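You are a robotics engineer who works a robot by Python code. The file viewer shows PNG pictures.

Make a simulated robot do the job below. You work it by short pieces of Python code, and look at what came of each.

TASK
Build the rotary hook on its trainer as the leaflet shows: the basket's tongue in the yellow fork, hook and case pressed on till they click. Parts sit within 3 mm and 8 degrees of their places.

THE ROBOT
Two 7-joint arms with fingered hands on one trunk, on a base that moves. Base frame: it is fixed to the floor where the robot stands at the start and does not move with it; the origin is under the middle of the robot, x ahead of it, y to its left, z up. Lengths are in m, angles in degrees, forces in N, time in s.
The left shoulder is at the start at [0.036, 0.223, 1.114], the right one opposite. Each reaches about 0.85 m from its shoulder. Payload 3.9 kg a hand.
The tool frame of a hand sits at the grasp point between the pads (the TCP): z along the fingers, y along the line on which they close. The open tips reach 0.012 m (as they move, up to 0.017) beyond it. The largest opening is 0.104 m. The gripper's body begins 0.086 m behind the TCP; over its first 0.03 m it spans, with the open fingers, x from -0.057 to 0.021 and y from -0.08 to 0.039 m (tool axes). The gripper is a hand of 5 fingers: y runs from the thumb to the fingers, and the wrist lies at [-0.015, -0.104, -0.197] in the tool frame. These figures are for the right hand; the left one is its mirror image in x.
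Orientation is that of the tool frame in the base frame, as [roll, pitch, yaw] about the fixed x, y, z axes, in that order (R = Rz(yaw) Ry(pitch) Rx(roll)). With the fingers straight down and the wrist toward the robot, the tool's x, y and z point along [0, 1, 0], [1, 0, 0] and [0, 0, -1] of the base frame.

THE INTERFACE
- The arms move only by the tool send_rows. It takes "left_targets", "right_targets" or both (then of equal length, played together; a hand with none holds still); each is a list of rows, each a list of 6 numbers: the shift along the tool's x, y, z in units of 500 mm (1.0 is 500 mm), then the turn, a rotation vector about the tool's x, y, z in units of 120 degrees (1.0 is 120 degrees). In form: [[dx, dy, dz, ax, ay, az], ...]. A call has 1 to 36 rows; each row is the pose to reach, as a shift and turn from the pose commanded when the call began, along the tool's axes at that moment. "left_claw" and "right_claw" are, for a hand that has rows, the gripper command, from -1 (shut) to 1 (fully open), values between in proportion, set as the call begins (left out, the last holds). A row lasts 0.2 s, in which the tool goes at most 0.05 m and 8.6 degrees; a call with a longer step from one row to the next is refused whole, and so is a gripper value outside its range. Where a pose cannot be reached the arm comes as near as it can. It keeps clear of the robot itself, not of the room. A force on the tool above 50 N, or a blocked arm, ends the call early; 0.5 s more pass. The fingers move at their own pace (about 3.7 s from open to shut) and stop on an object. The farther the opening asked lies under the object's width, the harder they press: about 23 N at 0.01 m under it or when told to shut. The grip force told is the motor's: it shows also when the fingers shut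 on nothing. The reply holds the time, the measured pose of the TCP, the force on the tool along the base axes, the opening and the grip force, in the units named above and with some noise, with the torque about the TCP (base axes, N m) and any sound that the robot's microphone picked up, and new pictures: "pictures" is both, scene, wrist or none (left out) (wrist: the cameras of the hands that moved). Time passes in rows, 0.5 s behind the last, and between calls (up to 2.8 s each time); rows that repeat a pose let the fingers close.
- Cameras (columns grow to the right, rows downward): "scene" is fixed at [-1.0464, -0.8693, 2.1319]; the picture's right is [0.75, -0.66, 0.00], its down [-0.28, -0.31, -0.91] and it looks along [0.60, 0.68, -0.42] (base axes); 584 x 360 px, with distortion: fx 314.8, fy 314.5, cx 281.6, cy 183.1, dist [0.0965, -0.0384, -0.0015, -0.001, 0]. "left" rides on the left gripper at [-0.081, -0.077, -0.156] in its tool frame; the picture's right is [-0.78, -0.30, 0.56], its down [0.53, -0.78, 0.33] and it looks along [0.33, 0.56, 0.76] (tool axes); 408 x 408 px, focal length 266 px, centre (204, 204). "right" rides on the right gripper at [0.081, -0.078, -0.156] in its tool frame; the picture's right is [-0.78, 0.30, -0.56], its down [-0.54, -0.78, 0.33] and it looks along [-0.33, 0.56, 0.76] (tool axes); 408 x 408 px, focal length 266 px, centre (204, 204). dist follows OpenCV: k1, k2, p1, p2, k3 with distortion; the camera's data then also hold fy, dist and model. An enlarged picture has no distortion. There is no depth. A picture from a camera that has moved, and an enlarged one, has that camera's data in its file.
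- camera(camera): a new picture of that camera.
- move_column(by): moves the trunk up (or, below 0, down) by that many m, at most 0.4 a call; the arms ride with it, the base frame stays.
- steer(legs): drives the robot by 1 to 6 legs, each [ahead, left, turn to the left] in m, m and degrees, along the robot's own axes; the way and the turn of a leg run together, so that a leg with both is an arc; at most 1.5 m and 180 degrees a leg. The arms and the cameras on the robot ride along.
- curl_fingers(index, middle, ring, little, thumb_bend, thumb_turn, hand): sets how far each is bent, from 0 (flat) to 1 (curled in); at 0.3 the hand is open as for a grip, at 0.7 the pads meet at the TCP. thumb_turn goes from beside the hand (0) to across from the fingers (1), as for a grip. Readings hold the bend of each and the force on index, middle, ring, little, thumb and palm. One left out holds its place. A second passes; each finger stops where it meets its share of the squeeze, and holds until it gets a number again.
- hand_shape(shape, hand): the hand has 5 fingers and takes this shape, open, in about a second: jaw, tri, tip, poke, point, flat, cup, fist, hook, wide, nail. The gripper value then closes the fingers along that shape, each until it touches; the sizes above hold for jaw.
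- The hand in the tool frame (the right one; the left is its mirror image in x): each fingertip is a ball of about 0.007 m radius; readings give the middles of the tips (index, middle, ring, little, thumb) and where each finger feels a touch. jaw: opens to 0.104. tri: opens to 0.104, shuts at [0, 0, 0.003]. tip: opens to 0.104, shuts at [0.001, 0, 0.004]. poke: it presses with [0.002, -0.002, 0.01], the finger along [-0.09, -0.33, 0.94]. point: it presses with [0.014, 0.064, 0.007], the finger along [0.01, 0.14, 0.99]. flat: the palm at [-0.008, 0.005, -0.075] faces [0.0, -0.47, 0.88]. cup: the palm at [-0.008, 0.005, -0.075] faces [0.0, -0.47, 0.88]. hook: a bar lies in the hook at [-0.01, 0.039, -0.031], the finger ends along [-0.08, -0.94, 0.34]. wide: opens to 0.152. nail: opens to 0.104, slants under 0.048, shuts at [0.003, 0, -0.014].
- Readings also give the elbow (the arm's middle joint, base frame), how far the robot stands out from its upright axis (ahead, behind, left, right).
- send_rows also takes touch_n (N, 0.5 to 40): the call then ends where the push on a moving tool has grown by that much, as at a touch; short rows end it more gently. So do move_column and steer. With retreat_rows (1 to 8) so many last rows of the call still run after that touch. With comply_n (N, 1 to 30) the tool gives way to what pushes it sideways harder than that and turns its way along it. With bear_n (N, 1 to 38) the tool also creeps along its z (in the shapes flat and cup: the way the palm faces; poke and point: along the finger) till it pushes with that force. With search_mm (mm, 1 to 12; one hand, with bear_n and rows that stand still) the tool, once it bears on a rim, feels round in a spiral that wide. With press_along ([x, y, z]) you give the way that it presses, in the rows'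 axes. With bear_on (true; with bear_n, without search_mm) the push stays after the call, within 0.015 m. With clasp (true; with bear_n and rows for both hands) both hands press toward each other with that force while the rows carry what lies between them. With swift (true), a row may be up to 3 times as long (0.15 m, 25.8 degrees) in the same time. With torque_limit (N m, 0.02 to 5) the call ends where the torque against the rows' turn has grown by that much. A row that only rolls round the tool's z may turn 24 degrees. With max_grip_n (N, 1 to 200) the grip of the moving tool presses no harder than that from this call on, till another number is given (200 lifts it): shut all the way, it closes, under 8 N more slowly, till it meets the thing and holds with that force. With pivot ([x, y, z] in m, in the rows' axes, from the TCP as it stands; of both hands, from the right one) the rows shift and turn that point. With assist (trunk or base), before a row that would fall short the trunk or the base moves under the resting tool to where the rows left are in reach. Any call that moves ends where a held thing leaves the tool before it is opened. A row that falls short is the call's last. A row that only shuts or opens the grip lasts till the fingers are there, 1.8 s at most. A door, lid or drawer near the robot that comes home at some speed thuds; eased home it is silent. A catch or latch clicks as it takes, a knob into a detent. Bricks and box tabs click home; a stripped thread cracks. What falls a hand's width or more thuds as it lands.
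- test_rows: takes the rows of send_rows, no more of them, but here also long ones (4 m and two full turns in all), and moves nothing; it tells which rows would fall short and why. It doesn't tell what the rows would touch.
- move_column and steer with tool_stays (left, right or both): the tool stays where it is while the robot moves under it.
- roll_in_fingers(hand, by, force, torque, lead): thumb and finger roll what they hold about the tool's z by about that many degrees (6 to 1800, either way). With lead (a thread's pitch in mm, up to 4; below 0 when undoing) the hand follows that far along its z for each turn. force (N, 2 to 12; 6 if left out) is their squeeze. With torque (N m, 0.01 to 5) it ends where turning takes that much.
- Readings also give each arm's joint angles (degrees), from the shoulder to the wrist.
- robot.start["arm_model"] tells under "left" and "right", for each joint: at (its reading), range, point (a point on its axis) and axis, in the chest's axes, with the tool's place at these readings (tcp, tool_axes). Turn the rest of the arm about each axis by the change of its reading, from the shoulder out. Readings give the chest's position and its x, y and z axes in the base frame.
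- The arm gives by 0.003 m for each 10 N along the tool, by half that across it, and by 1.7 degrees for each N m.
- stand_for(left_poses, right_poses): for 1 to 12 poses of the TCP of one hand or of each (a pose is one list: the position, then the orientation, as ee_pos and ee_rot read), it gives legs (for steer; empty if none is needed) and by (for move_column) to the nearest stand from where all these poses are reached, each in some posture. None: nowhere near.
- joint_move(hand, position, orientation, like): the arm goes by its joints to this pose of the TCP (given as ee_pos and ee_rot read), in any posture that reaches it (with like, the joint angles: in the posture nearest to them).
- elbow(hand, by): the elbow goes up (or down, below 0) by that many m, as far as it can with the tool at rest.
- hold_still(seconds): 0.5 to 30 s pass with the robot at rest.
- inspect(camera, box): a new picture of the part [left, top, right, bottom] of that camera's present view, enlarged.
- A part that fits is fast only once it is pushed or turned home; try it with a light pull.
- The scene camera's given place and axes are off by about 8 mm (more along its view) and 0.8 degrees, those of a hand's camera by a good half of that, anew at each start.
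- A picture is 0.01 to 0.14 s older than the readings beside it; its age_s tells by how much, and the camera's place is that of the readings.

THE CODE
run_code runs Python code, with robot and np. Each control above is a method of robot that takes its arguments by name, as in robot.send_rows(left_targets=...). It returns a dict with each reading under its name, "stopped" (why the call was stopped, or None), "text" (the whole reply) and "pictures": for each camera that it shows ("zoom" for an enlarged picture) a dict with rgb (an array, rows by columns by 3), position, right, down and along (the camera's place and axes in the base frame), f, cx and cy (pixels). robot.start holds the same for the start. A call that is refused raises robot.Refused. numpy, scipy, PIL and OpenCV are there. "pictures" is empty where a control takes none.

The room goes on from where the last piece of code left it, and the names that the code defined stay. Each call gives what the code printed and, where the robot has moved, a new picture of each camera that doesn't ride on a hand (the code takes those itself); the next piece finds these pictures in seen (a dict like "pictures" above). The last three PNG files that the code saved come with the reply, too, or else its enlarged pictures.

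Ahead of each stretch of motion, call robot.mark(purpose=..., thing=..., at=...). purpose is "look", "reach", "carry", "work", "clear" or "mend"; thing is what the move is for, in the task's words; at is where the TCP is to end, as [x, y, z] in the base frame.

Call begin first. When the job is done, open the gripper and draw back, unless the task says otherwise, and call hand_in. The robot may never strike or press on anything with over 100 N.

Request:
begin()

```text
The code runs in /workdir/runs/start0.
clock: 0.0
left_ee_pos: [0.4925, 0.0784, 1.1358]
left_ee_rot: [-180.0, 0.0, 90.0]
left_force: [-0.1, -0.8, 0.7]
left_torque: [-0.01, 0.0, -0.02]
left_opening: 0.1032
left_grip_force: 0.0
left_shape: jaw
left_bend: [0.3, 0.3, 0.3, 0.3, 0.3, 0.97]
left_finger forces: [0.1, 0.0, 0.0, 0.0, 0.0, 0.1]
left_fingertips: [[-0.0061, 0.0576, 0.0032], [0.0109, 0.0593, 0.0044], [0.0284, 0.0596, -0.0007], [0.0432, 0.0572, -0.019], [0.0005, -0.0589, 0.0022]]
left_joint angles: [99.8, 22.1, -53.5, 100.5, 61.9, -115.2, 62.3]
left_elbow: [0.3466, 0.3294, 1.1515]
right_ee_pos: [0.4047, -0.3008, 1.189]
right_ee_rot: [-179.9, 0.0, 89.9]
right_force: [0.4, 0.4, 0.6]
right_torque: [-0.01, 0.02, 0.0]
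right_opening: 0.1039
right_grip_force: 0.0
right_shape: jaw
right_bend: [0.3, 0.3, 0.3, 0.3, 0.3, 0.97]
right_finger forces: [0.0, 0.1, 0.0, 0.0, 0.0, 0.1]
right_fingertips: [[0.0065, 0.0579, 0.0028], [-0.0108, 0.058, 0.0042], [-0.0279, 0.0595, -0.0002], [-0.0431, 0.0573, -0.0187], [-0.0003, -0.0594, 0.0023]]
right_joint angles: [7.4, 129.6, 27.9, 111.0, -63.3, 67.5, -143.2]
right_elbow: [0.0468, -0.4708, 1.3301]
trunk travel left (down, up): [-0.233, 0.158]
robot x, y, heading: [-0.0001, 0.0015, -0.2]
stands out: [0.569, 0.401, 0.404, 0.552]
chest position: [-0.0027, -0.0002, 1.1164]
chest axes: [[0.9958, 0.0001, -0.0919], [0.0, 1.0, 0.001], [0.0919, -0.001, 0.9958]]
at 0 s; pictures: scene
```

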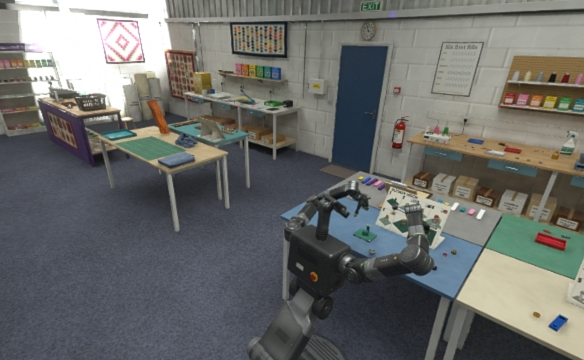

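```python
from PIL import Image
def save(p,name,scale=1):
    im=Image.fromarray(np.asarray(p['rgb']).astype(np.uint8))
    if scale!=1: im=im.resize((int(im.width*scale),int(im.height*scale)),Image.LANCZOS)
    im.save(name)
r=robot.inspect(camera='scene',box=[330,170,470,290])
print(r['text']); z=r['pictures']['zoom']; print({k:v for k,v in z.items() if k!='rgb'}, z['rgb'].shape)
save(z,'a.png')
L=robot.camera(camera='left')['pictures']['left']; R=robot.camera(camera='right')['pictures']['right']
save(L,'l.png',2); save(R,'r.png',2)
print({k:v for k,v in L.items() if k!='rgb'});print({k:v for k,v in R.items() if k!='rgb'})
print(robot.start.keys()); print(robot.start['arm_model'])
```

```text
3.02 times; it has an f, cx and cy of its own
{'position': array([-1.0464, -0.8693,  2.1319]), 'right': array([ 0.7488, -0.6628,  0.    ]), 'down': array([-0.2765, -0.3124, -0.9088]), 'along': array([ 0.6024,  0.6806, -0.4171]), 'f': 951.5, 'cx': -57.8, 'cy': 39.3, 'age_s': 0.095} (359, 584, 3)
{'position': array([ 0.4152, -0.0045,  1.2917]), 'right': array([-0.2951, -0.7762, -0.5572]), 'down': array([-0.7779,  0.5339, -0.3315]), 'along': array([ 0.5548,  0.3356, -0.7613]), 'f': 265.6, 'cx': 204.0, 'cy': 204.0, 'age_s': 0.073}
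{'position': array([ 0.3255, -0.2185,  1.3452]), 'right': array([ 0.297 , -0.7772,  0.5548]), 'down': array([-0.7778, -0.5339, -0.3316]), 'along': array([ 0.5539, -0.333 , -0.763 ]), 'f': 265.6, 'cx': 204.0, 'cy': 204.0, 'age_s': 0.066}
dict_keys(['stopped', 'text', 'clock', 'left_ee_pos', 'left_ee_rot', 'left_force', 'left_torque', 'left_opening', 'left_grip_force', 'left_shape', 'left_bend', 'left_finger forces', 'left_fingertips', 'left_joint angles', 'left_elbow', 'right_ee_pos', 'right_ee_rot', 'right_force', 'right_torque', 'right_opening', 'right_grip_force', 'right_shape', 'right_bend', 'right_finger forces', 'right_fingertips', 'right_joint angles', 'right_elbow', 'trunk travel left (down, up)', 'robot x, y, heading', 'stands out', 'chest position', 'chest axes', 'pictures', 'arm_model'])
{'left': {'at': [99.8, 22.09, -53.5, 100.52, 61.93, -115.17, 62.28], 'range': [[-66.0, 170.0], [-23.0, 147.0], [-147.0, 147.0], [2.0, 144.0], [-164.0, 164.0], [-115.0, 115.0], [-172.0, 172.0]], 'point': [[0.039, 0.1547, 0.0004], [0.039, 0.2242, 0.0003], [0.1287, 0.2612, 0.0159], [0.342, 0.3325, 0.0649], [0.3632, 0.2598, 0.1283], [0.3685, 0.0952, 0.2515], [0.4055, 0.0951, 0.2108]], 'axis': [[-0.0001, -1.0, 0.001], [-0.1711, 0.001, 0.9852], [-0.913, -0.3761, -0.1582], [0.3579, -0.552, -0.7532], [-0.026, 0.8004, -0.5989], [-0.6551, -0.4661, -0.5945], [-0.6723, 0.0008, 0.7403]], 'slides': [False, False, False, False, False, False, False], 'tcp': [0.4906, 0.08, 0.0646], 'tool_axes': [[-0.0003, 1.0, -0.0013], [0.9958, 0.0004, 0.0914], [0.0914, -0.0013, -0.9958]]}, 'right': {'at': [7.37, 129.59, 27.89, 111.0, -63.34, 67.52, -143.16], 'range': [[-66.0, 170.0], [-23.0, 147.0], [-147.0, 147.0], [2.0, 144.0], [-164.0, 164.0], [-115.0, 115.0], [-172.0, 172.0]], 'point': [[0.0389, -0.1524,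 0.0007], [0.0389, -0.2219, 0.0008], [0.0308, -0.2976, 0.063], [0.0285, -0.4682, 0.2175], [0.1108, -0.4267, 0.2533], [0.2762, -0.3127, 0.2972], [0.3131, -0.3127, 0.2565]], 'axis': [[-0.0001, -1.0, 0.001], [-0.9916, 0.0, -0.1292], [-0.0824, -0.77, 0.6327], [-0.5519, 0.5639, 0.6143], [0.8043, 0.5547, 0.2133], [-0.4446, 0.7998, -0.4033], [0.6719, 0.0001, -0.7407]], 'slides': [False, False, False, False, False, False, False], 'tcp': [0.3981, -0.2977, 0.1102], 'tool_axes': [[-0.0007, 1.0, -0.0006], [0.9959, 0.0007, 0.0909], [0.0909, -0.0005, -0.9959]]}}
at 0 s; pictures: a.png, l.png, r.png
```

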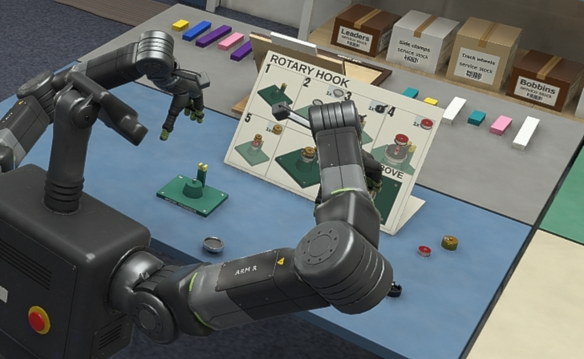

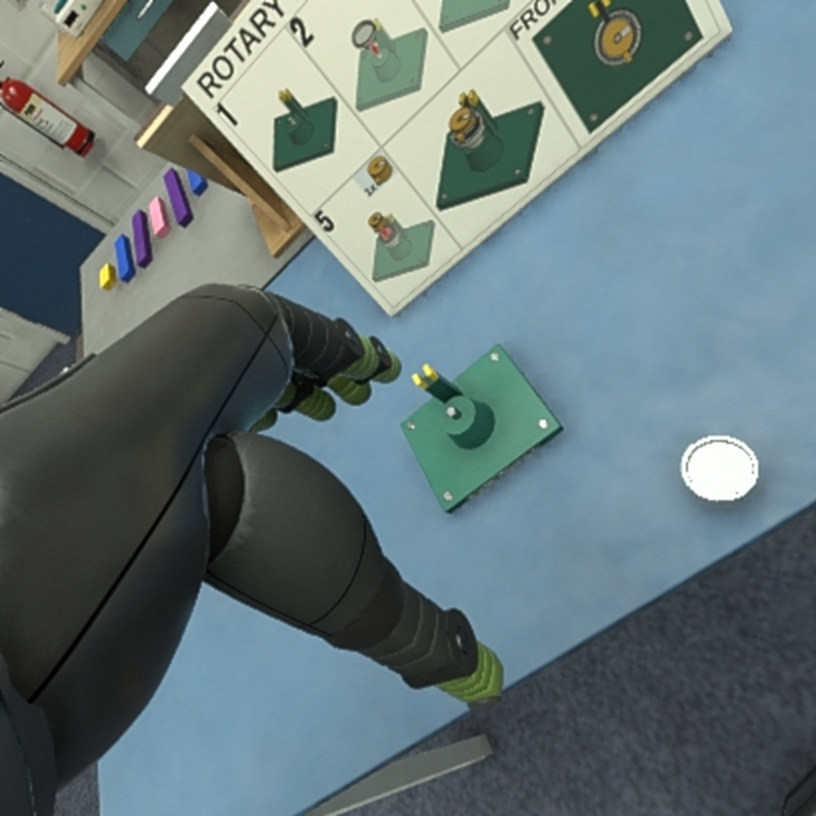

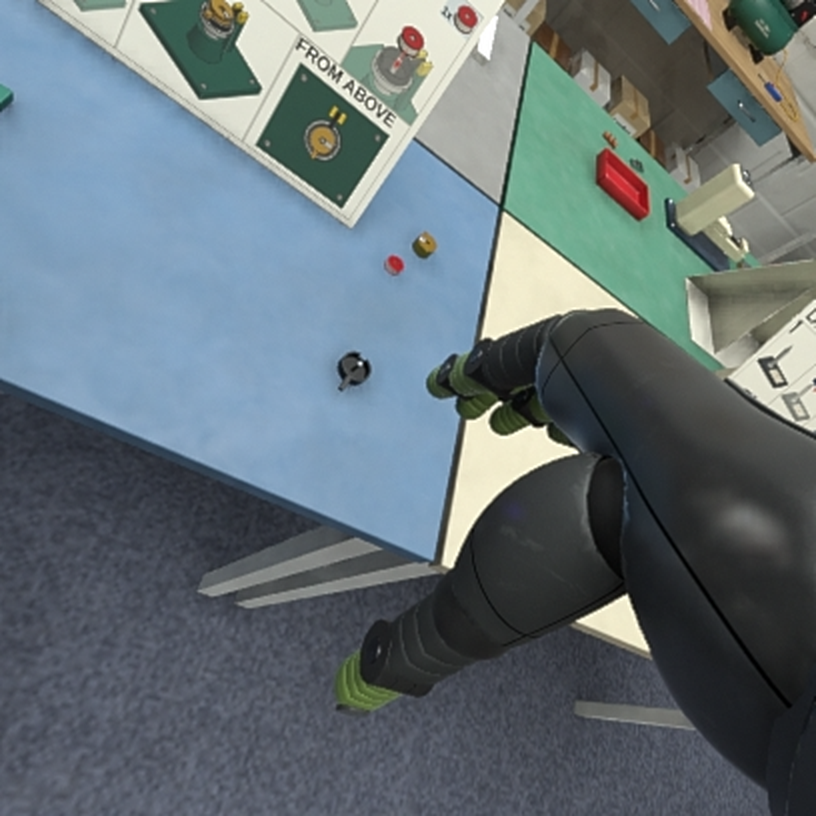

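```python
def zoom(cam,box,name=None,scale=1):
    r=robot.inspect(camera=cam,box=[int(round(b)) for b in box]); z=r['pictures']['zoom']
    if name: save(z,name,scale)
    return z
S0=robot.camera(camera='scene')['pictures']['scene']
z1=zoom('scene',[380,178,445,230],'a.png',2)
z2=zoom('left',[90,0,250,160],'b.png',2)
z3=zoom('left',[200,0,330,130],'c.png',2)
print(z1['rgb'].shape,z2['rgb'].shape)
```

```text
(359, 584, 3) (408, 408, 3)
at 0 s; pictures: a.png, b.png, c.png
```

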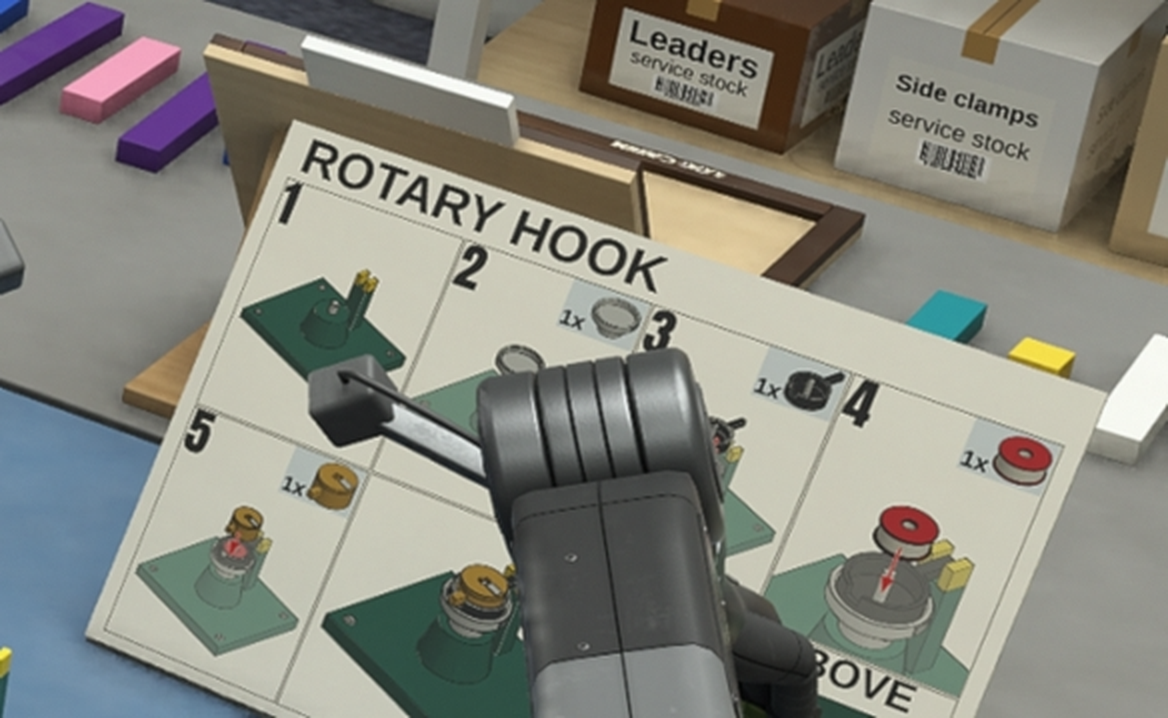

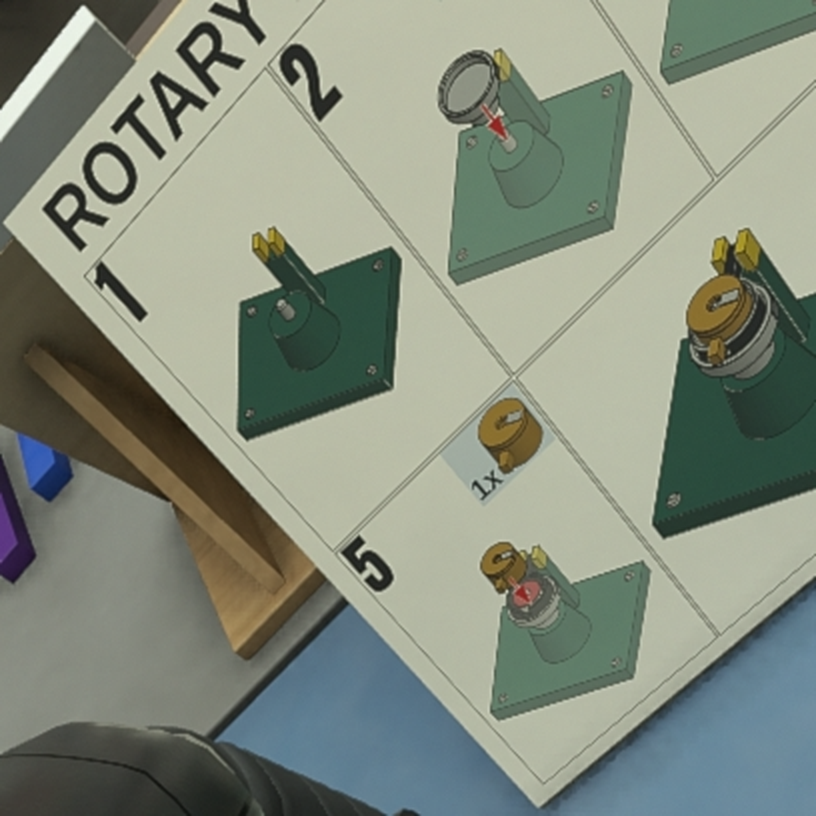

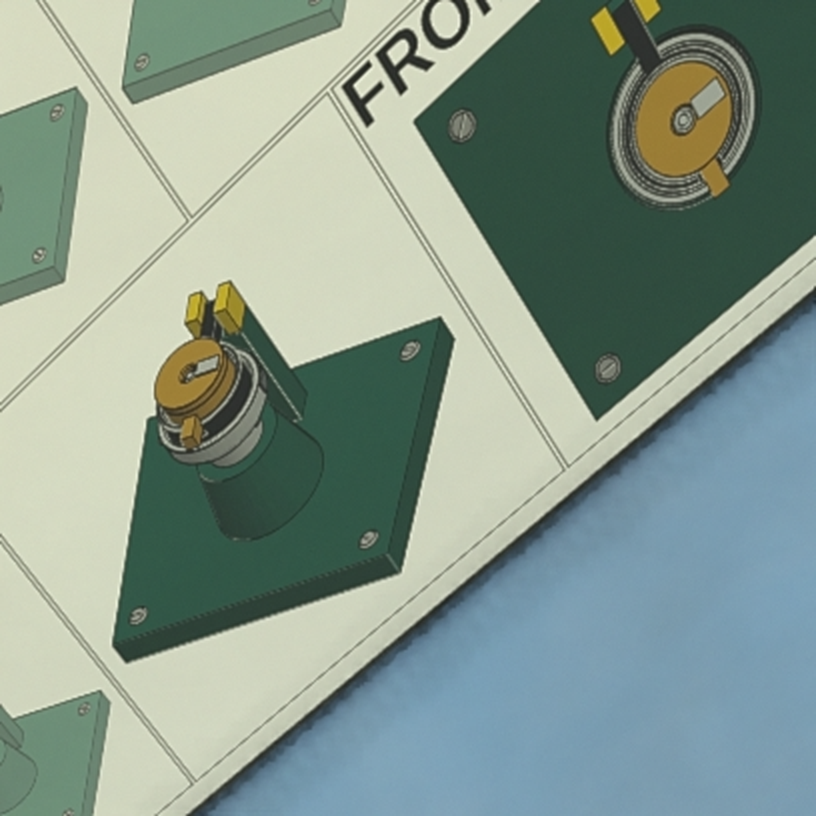

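```python
z1=zoom('right',[125,35,195,105],'a.png',2)
z2=zoom('right',[170,0,245,75],'b.png',2)
z3=zoom('right',[75,0,143,68],'c.png',2)
```

```text
at 0 s; pictures: a.png, b.png, c.png
```

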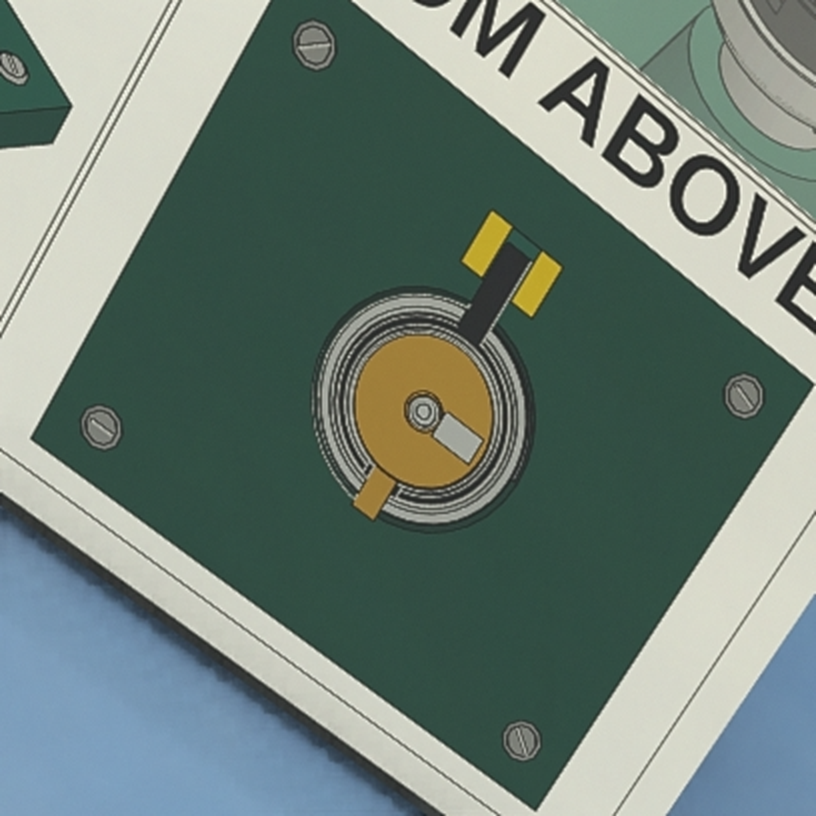

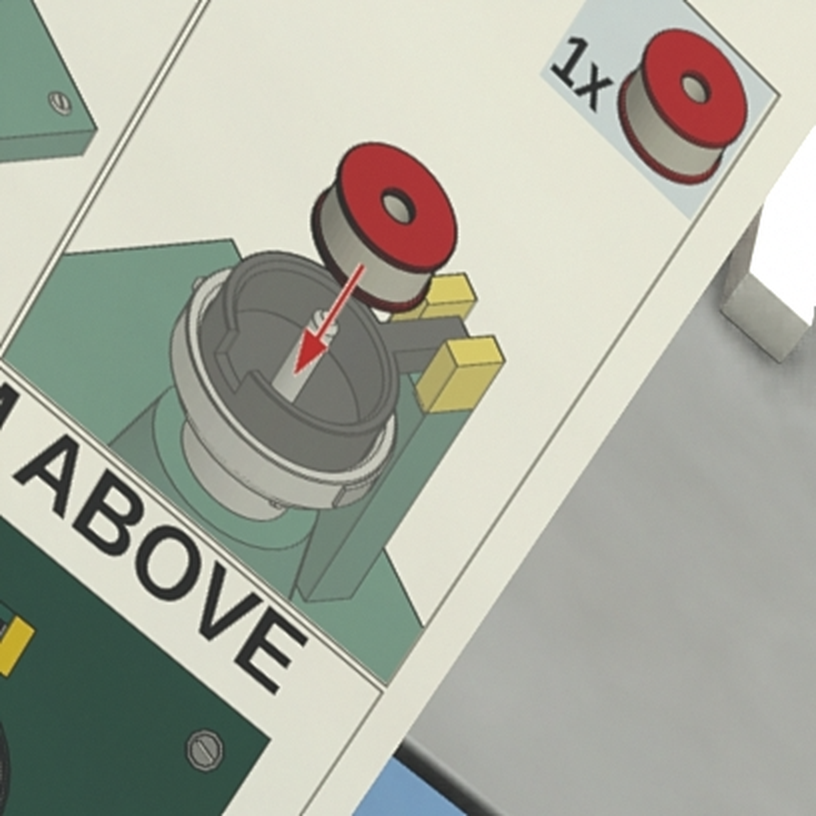

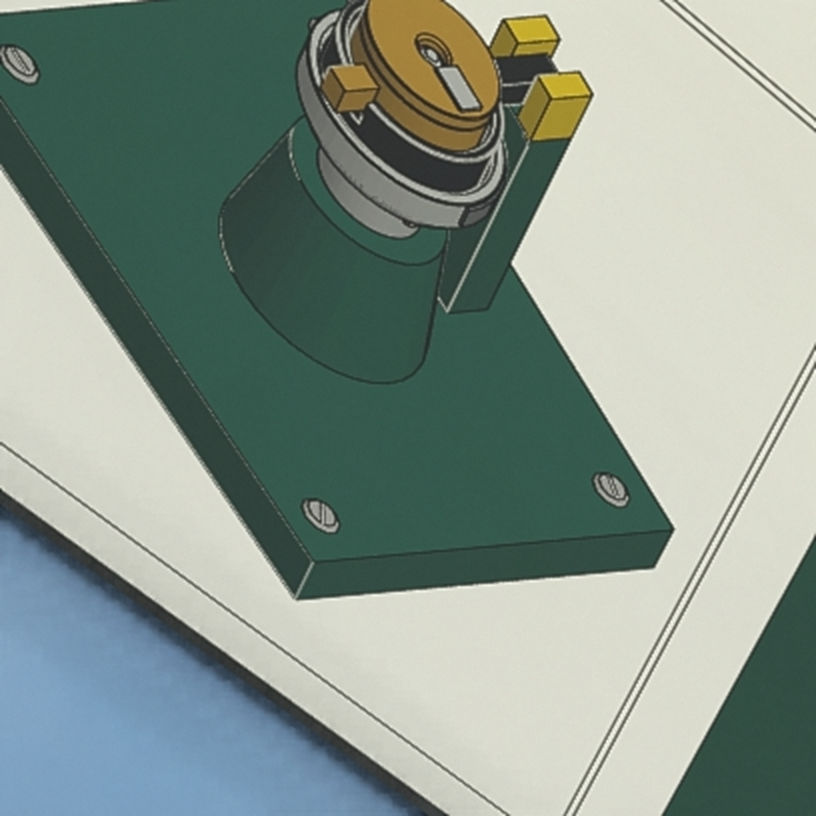

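```python
zb=zoom('right',[154,163,198,207],'a.png',2)
zc=zoom('right',[183,105,227,149],'b.png',2)
zh=zoom('left',[335,209,385,259],'c.png',2)
```

```text
at 0 s; pictures: a.png, b.png, c.png
```

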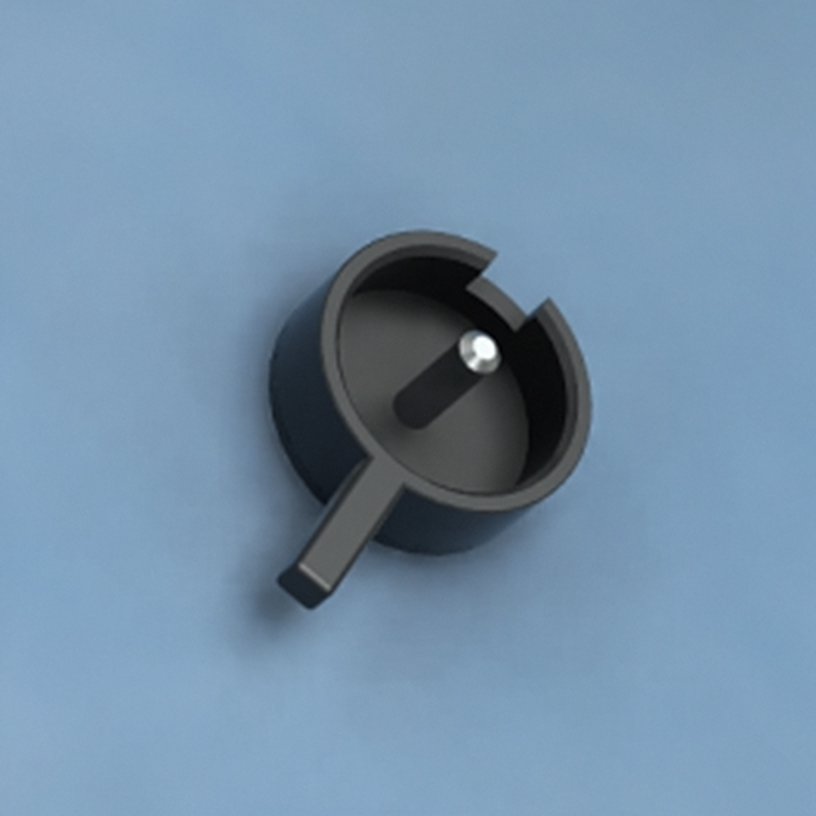

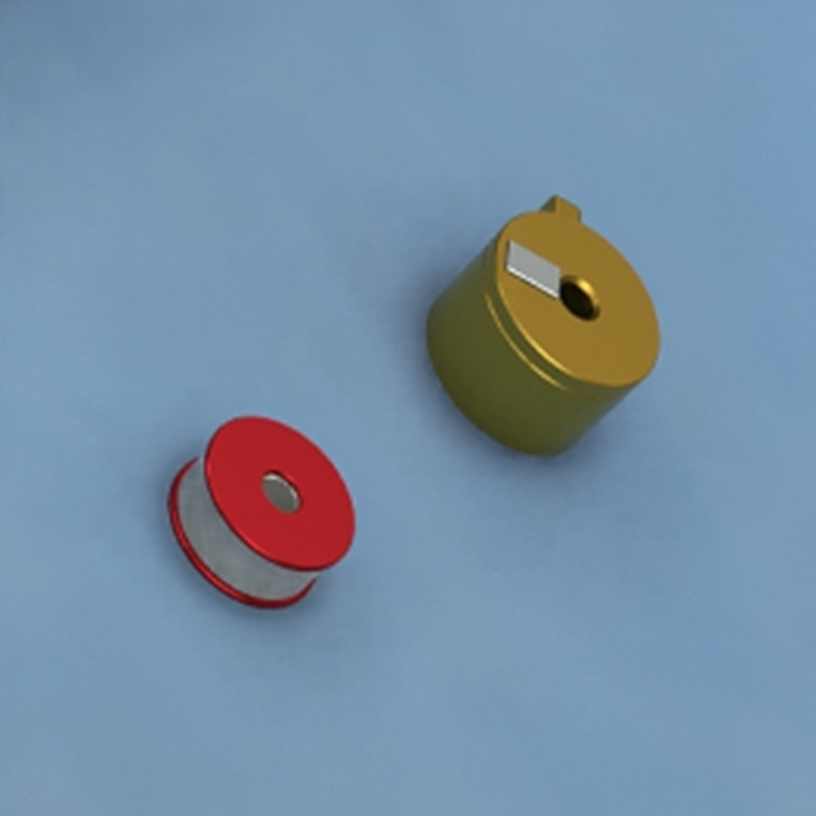

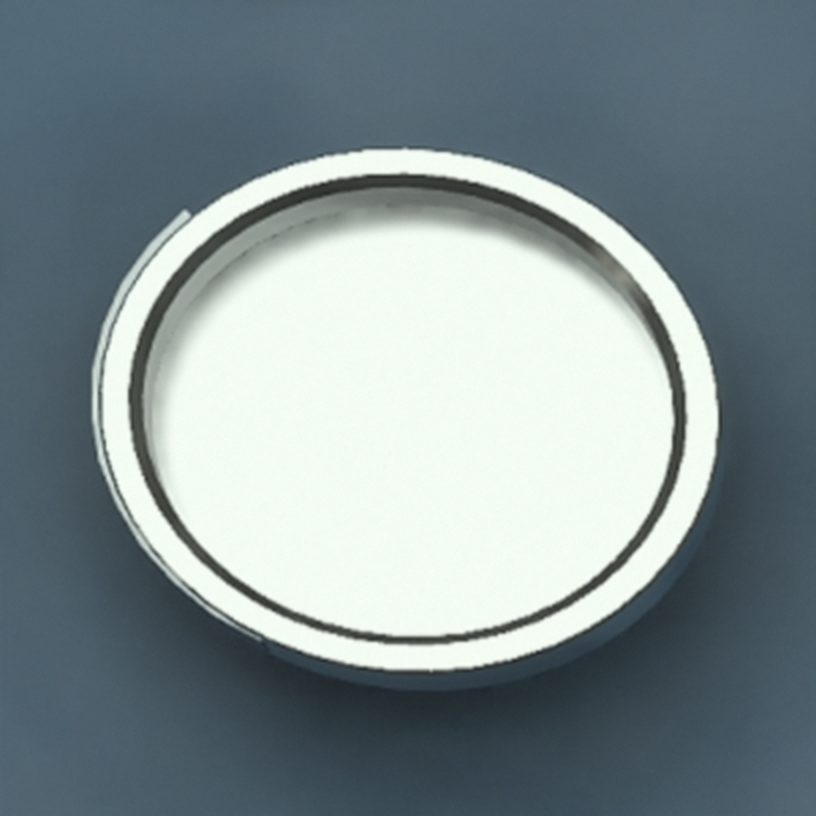

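```python
zt=zoom('left',[195,168,287,260],'a.png',2)
zs1=zoom('scene',[360,205,400,235],'b.png',2)
zs2=zoom('scene',[420,240,460,275],'c.png',2)
```

```text
at 0 s; pictures: a.png, b.png, c.png
```

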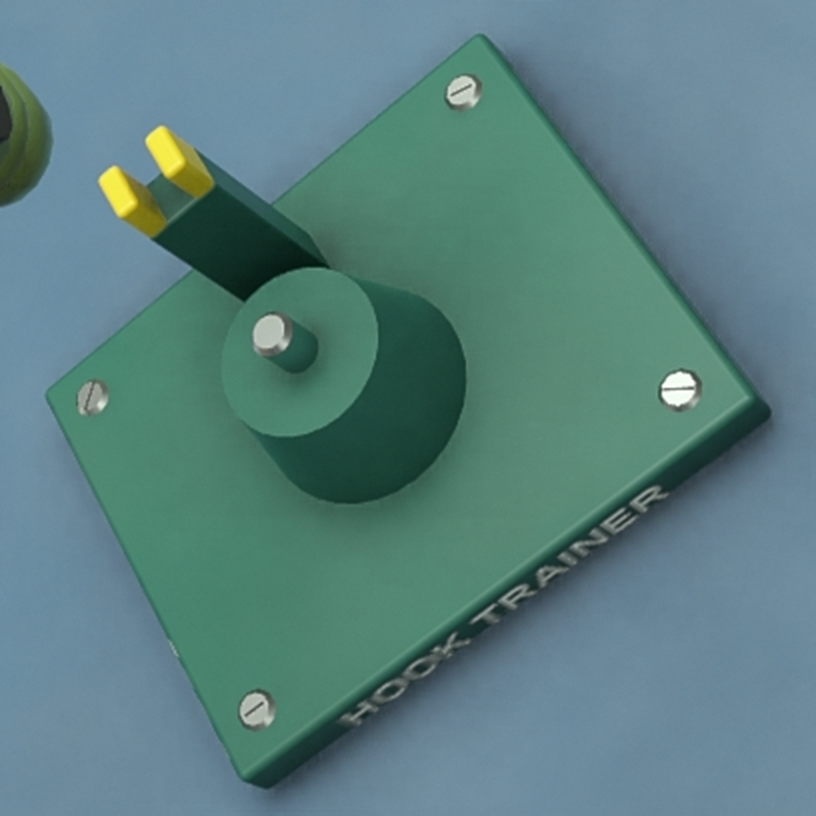

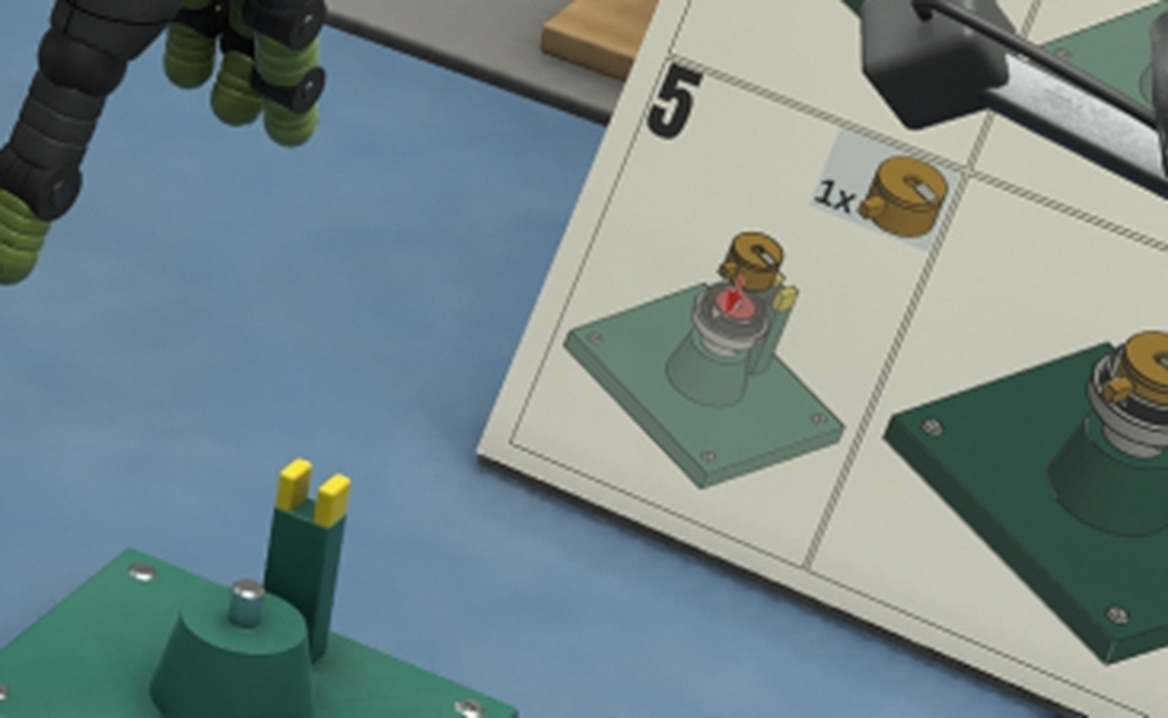

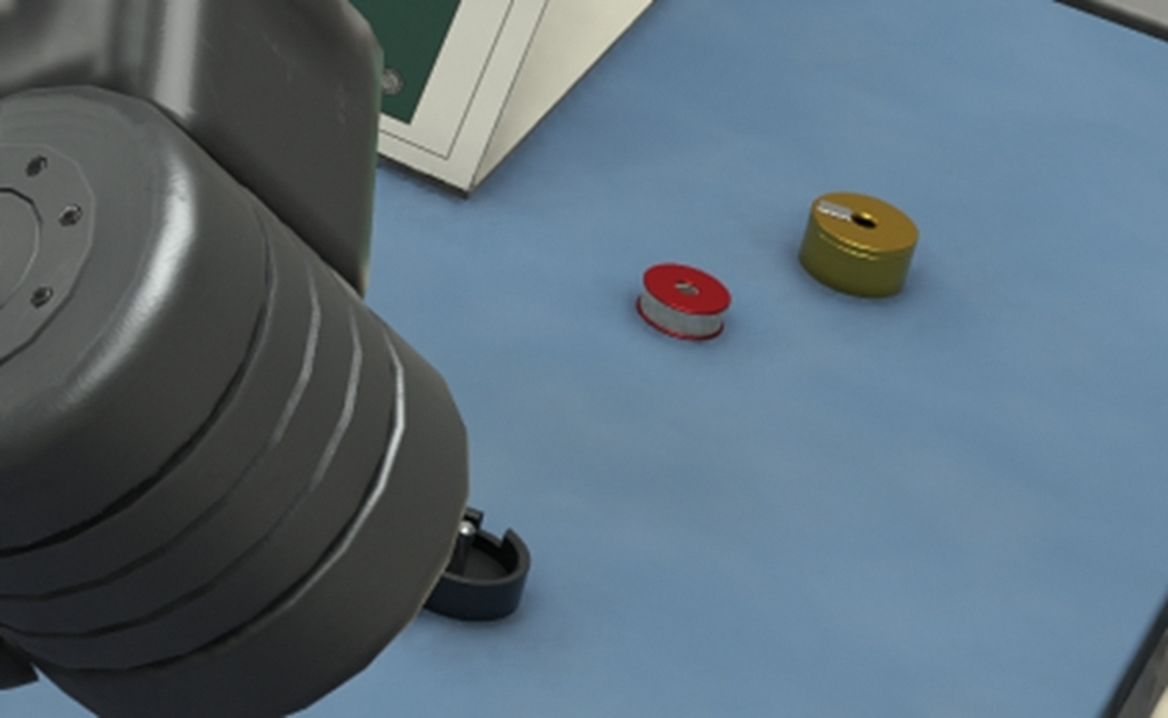

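```python
zs3=zoom('scene',[350,221,382,245],'a.png',2)
zs4=zoom('scene',[363,245,381,259],'b.png',2)
zl2=zoom('left',[160,0,215,55],'c.png',2)
for z in (zs3,zs4,zt,zh,zb,zc,zs2): print({k:v for k,v in z.items() if k in('f','cx','cy')},z['rgb'].shape)
```

```text
{'f': 4725.7, 'cx': -964.7, 'cy': -564.8} (359, 584, 3)
{'f': 5080.2, 'cx': -1152.1, 'cy': -922.3} (359, 584, 3)
{'f': 1177.9, 'cx': 39.9, 'cy': 159.7} (408, 408, 3)
{'f': 2167.3, 'cx': -1069.0, 'cy': -40.8} (408, 408, 3)
{'f': 2462.8, 'cx': 463.6, 'cy': 380.2} (408, 408, 3)
{'f': 2462.8, 'cx': 194.7, 'cy': 918.0} (408, 408, 3)
{'f': 3277.5, 'cx': -1319.2, 'cy': -579.8} (359, 584, 3)
at 0 s; pictures: a.png, b.png, c.png
```

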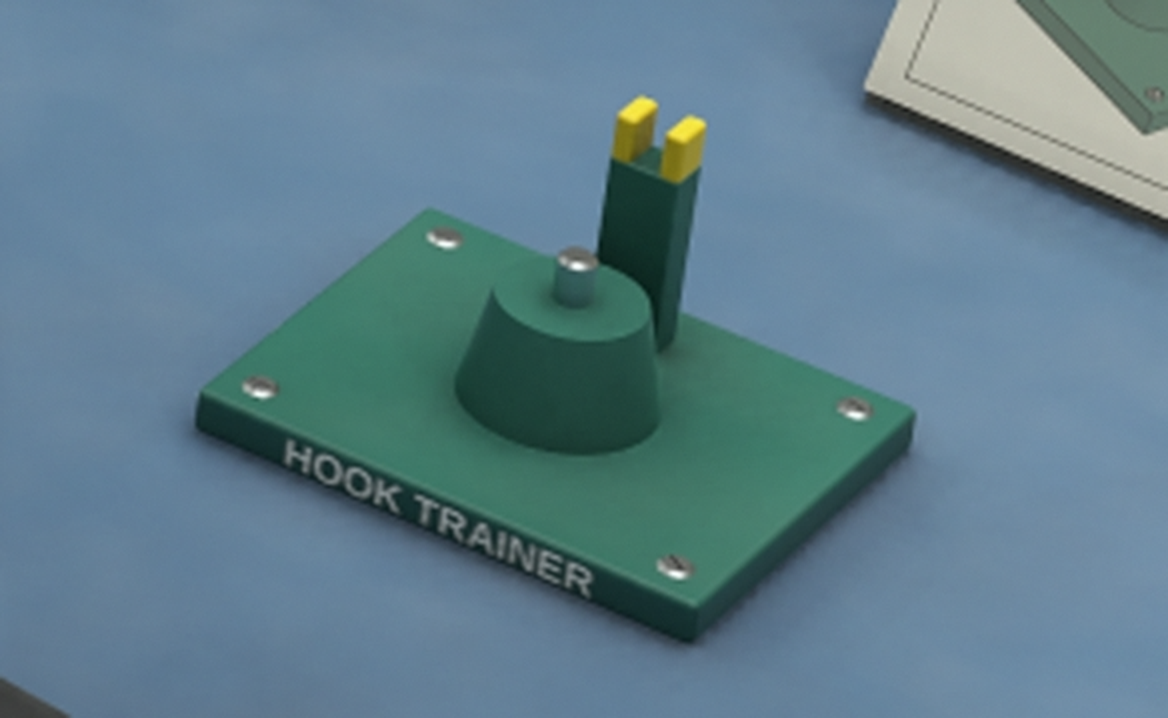

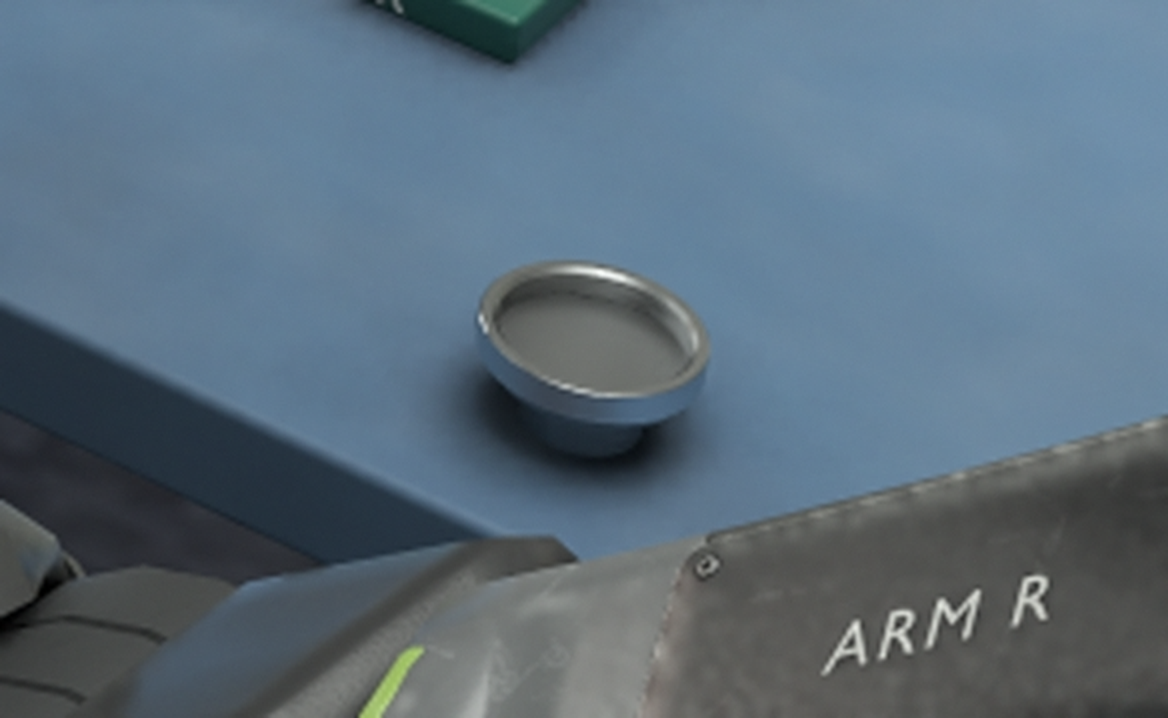

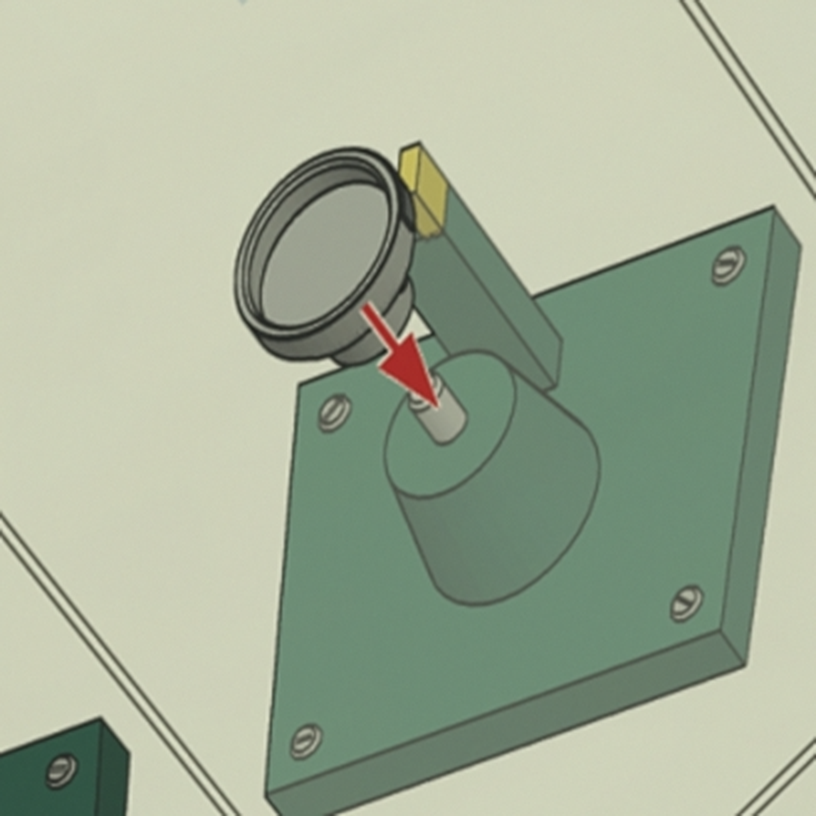

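```python
np.set_printoptions(precision=4,suppress=True,linewidth=150)
from scipy.spatial.transform import Rotation as Rot
from scipy.optimize import least_squares
def ray(p,u,v,s=2):
    d=p['along']+p['right']*((u/s-p['cx'])/p['f'])+p['down']*((v/s-p['cy'])/p['f'])
    return np.array(p['position']),d/np.linalg.norm(d)
def tri(rays):
    A=np.zeros((3,3));b=np.zeros(3)
    for o,d in rays:
        M=np.eye(3)-np.outer(d,d);A+=M;b+=M@o
    x=np.linalg.solve(A,b)
    return x,[round(float(np.linalg.norm(np.cross(x-o,d))),4) for o,d in rays]
def onz(r,z):
    o,d=r; return o+d*(z-o[2])/d[2]
pairs={'scr_fl':((zt,92,398),(zs3,444,237)),'scr_fr':((zt,461,91),(zs3,854,408)),'scr_nl':((zt,255,709),(zs3,260,386)),'scr_nr':((zt,679,388),(zs3,675,566)),
'shaft':((zt,270,331),(zs3,577,257)),'hook':((zh,408,410),(zs4,594,329)),'bob':((zc,280,491),(zs2,686,288)),'case':((zc,578,297),(zs2,864,219)),'pin':((zb,483,349),(zs2,467,526))}
for k,v in pairs.items(): print(k,*tri([ray(*a) for a in v]))
```

```text
scr_fl [0.7016 0.2043 0.8595] [0.0159, 0.0159]
scr_fr [0.6942 0.0857 0.8801] [0.0162, 0.0162]
scr_nl [0.6146 0.1958 0.8566] [0.0153, 0.0153]
scr_nr [0.614  0.0787 0.8729] [0.0164, 0.0164]
shaft [0.656  0.1395 0.9075] [0.0162, 0.0162]
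hook [ 0.5108 -0.0134  0.8846] [0.0161, 0.0161]
bob [ 0.799  -0.3225  0.9056] [0.0101, 0.0101]
case [ 0.8573 -0.3467  0.9152] [0.0082, 0.0082]
pin [ 0.6445 -0.3323  0.9037] [0.0131, 0.0131]
at 0 s; pictures: none, as the robot has not moved
```

```python
for i in range(4):
    r=robot.camera(camera='right'); p=r['pictures']['right']; print(p['position'],p['along'],p['right'])
print(r.keys()); print(r['text'])
print([m for m in dir(robot) if not m.startswith('_')])
lA=zoom('left',[255,0,370,115],'a.png',2)
rA=zoom('right',[60,0,200,140],'b.png',2)
sA=zoom('scene',[370,200,450,252],'c.png',2)
```

```text
[ 0.3255 -0.2185  1.3452] [ 0.5539 -0.333  -0.763 ] [ 0.297  -0.7772  0.5548]
[ 0.3255 -0.2185  1.3452] [ 0.5539 -0.333  -0.763 ] [ 0.297  -0.7772  0.5548]
[ 0.3255 -0.2185  1.3452] [ 0.5539 -0.333  -0.763 ] [ 0.297  -0.7772  0.5548]
[ 0.3255 -0.2185  1.3452] [ 0.5539 -0.333  -0.763 ] [ 0.297  -0.7772  0.5548]
dict_keys(['stopped', 'text', 'taken', 'pictures'])
taken
['Refused', 'start']
at 0 s; pictures: a.png, b.png, c.png
```

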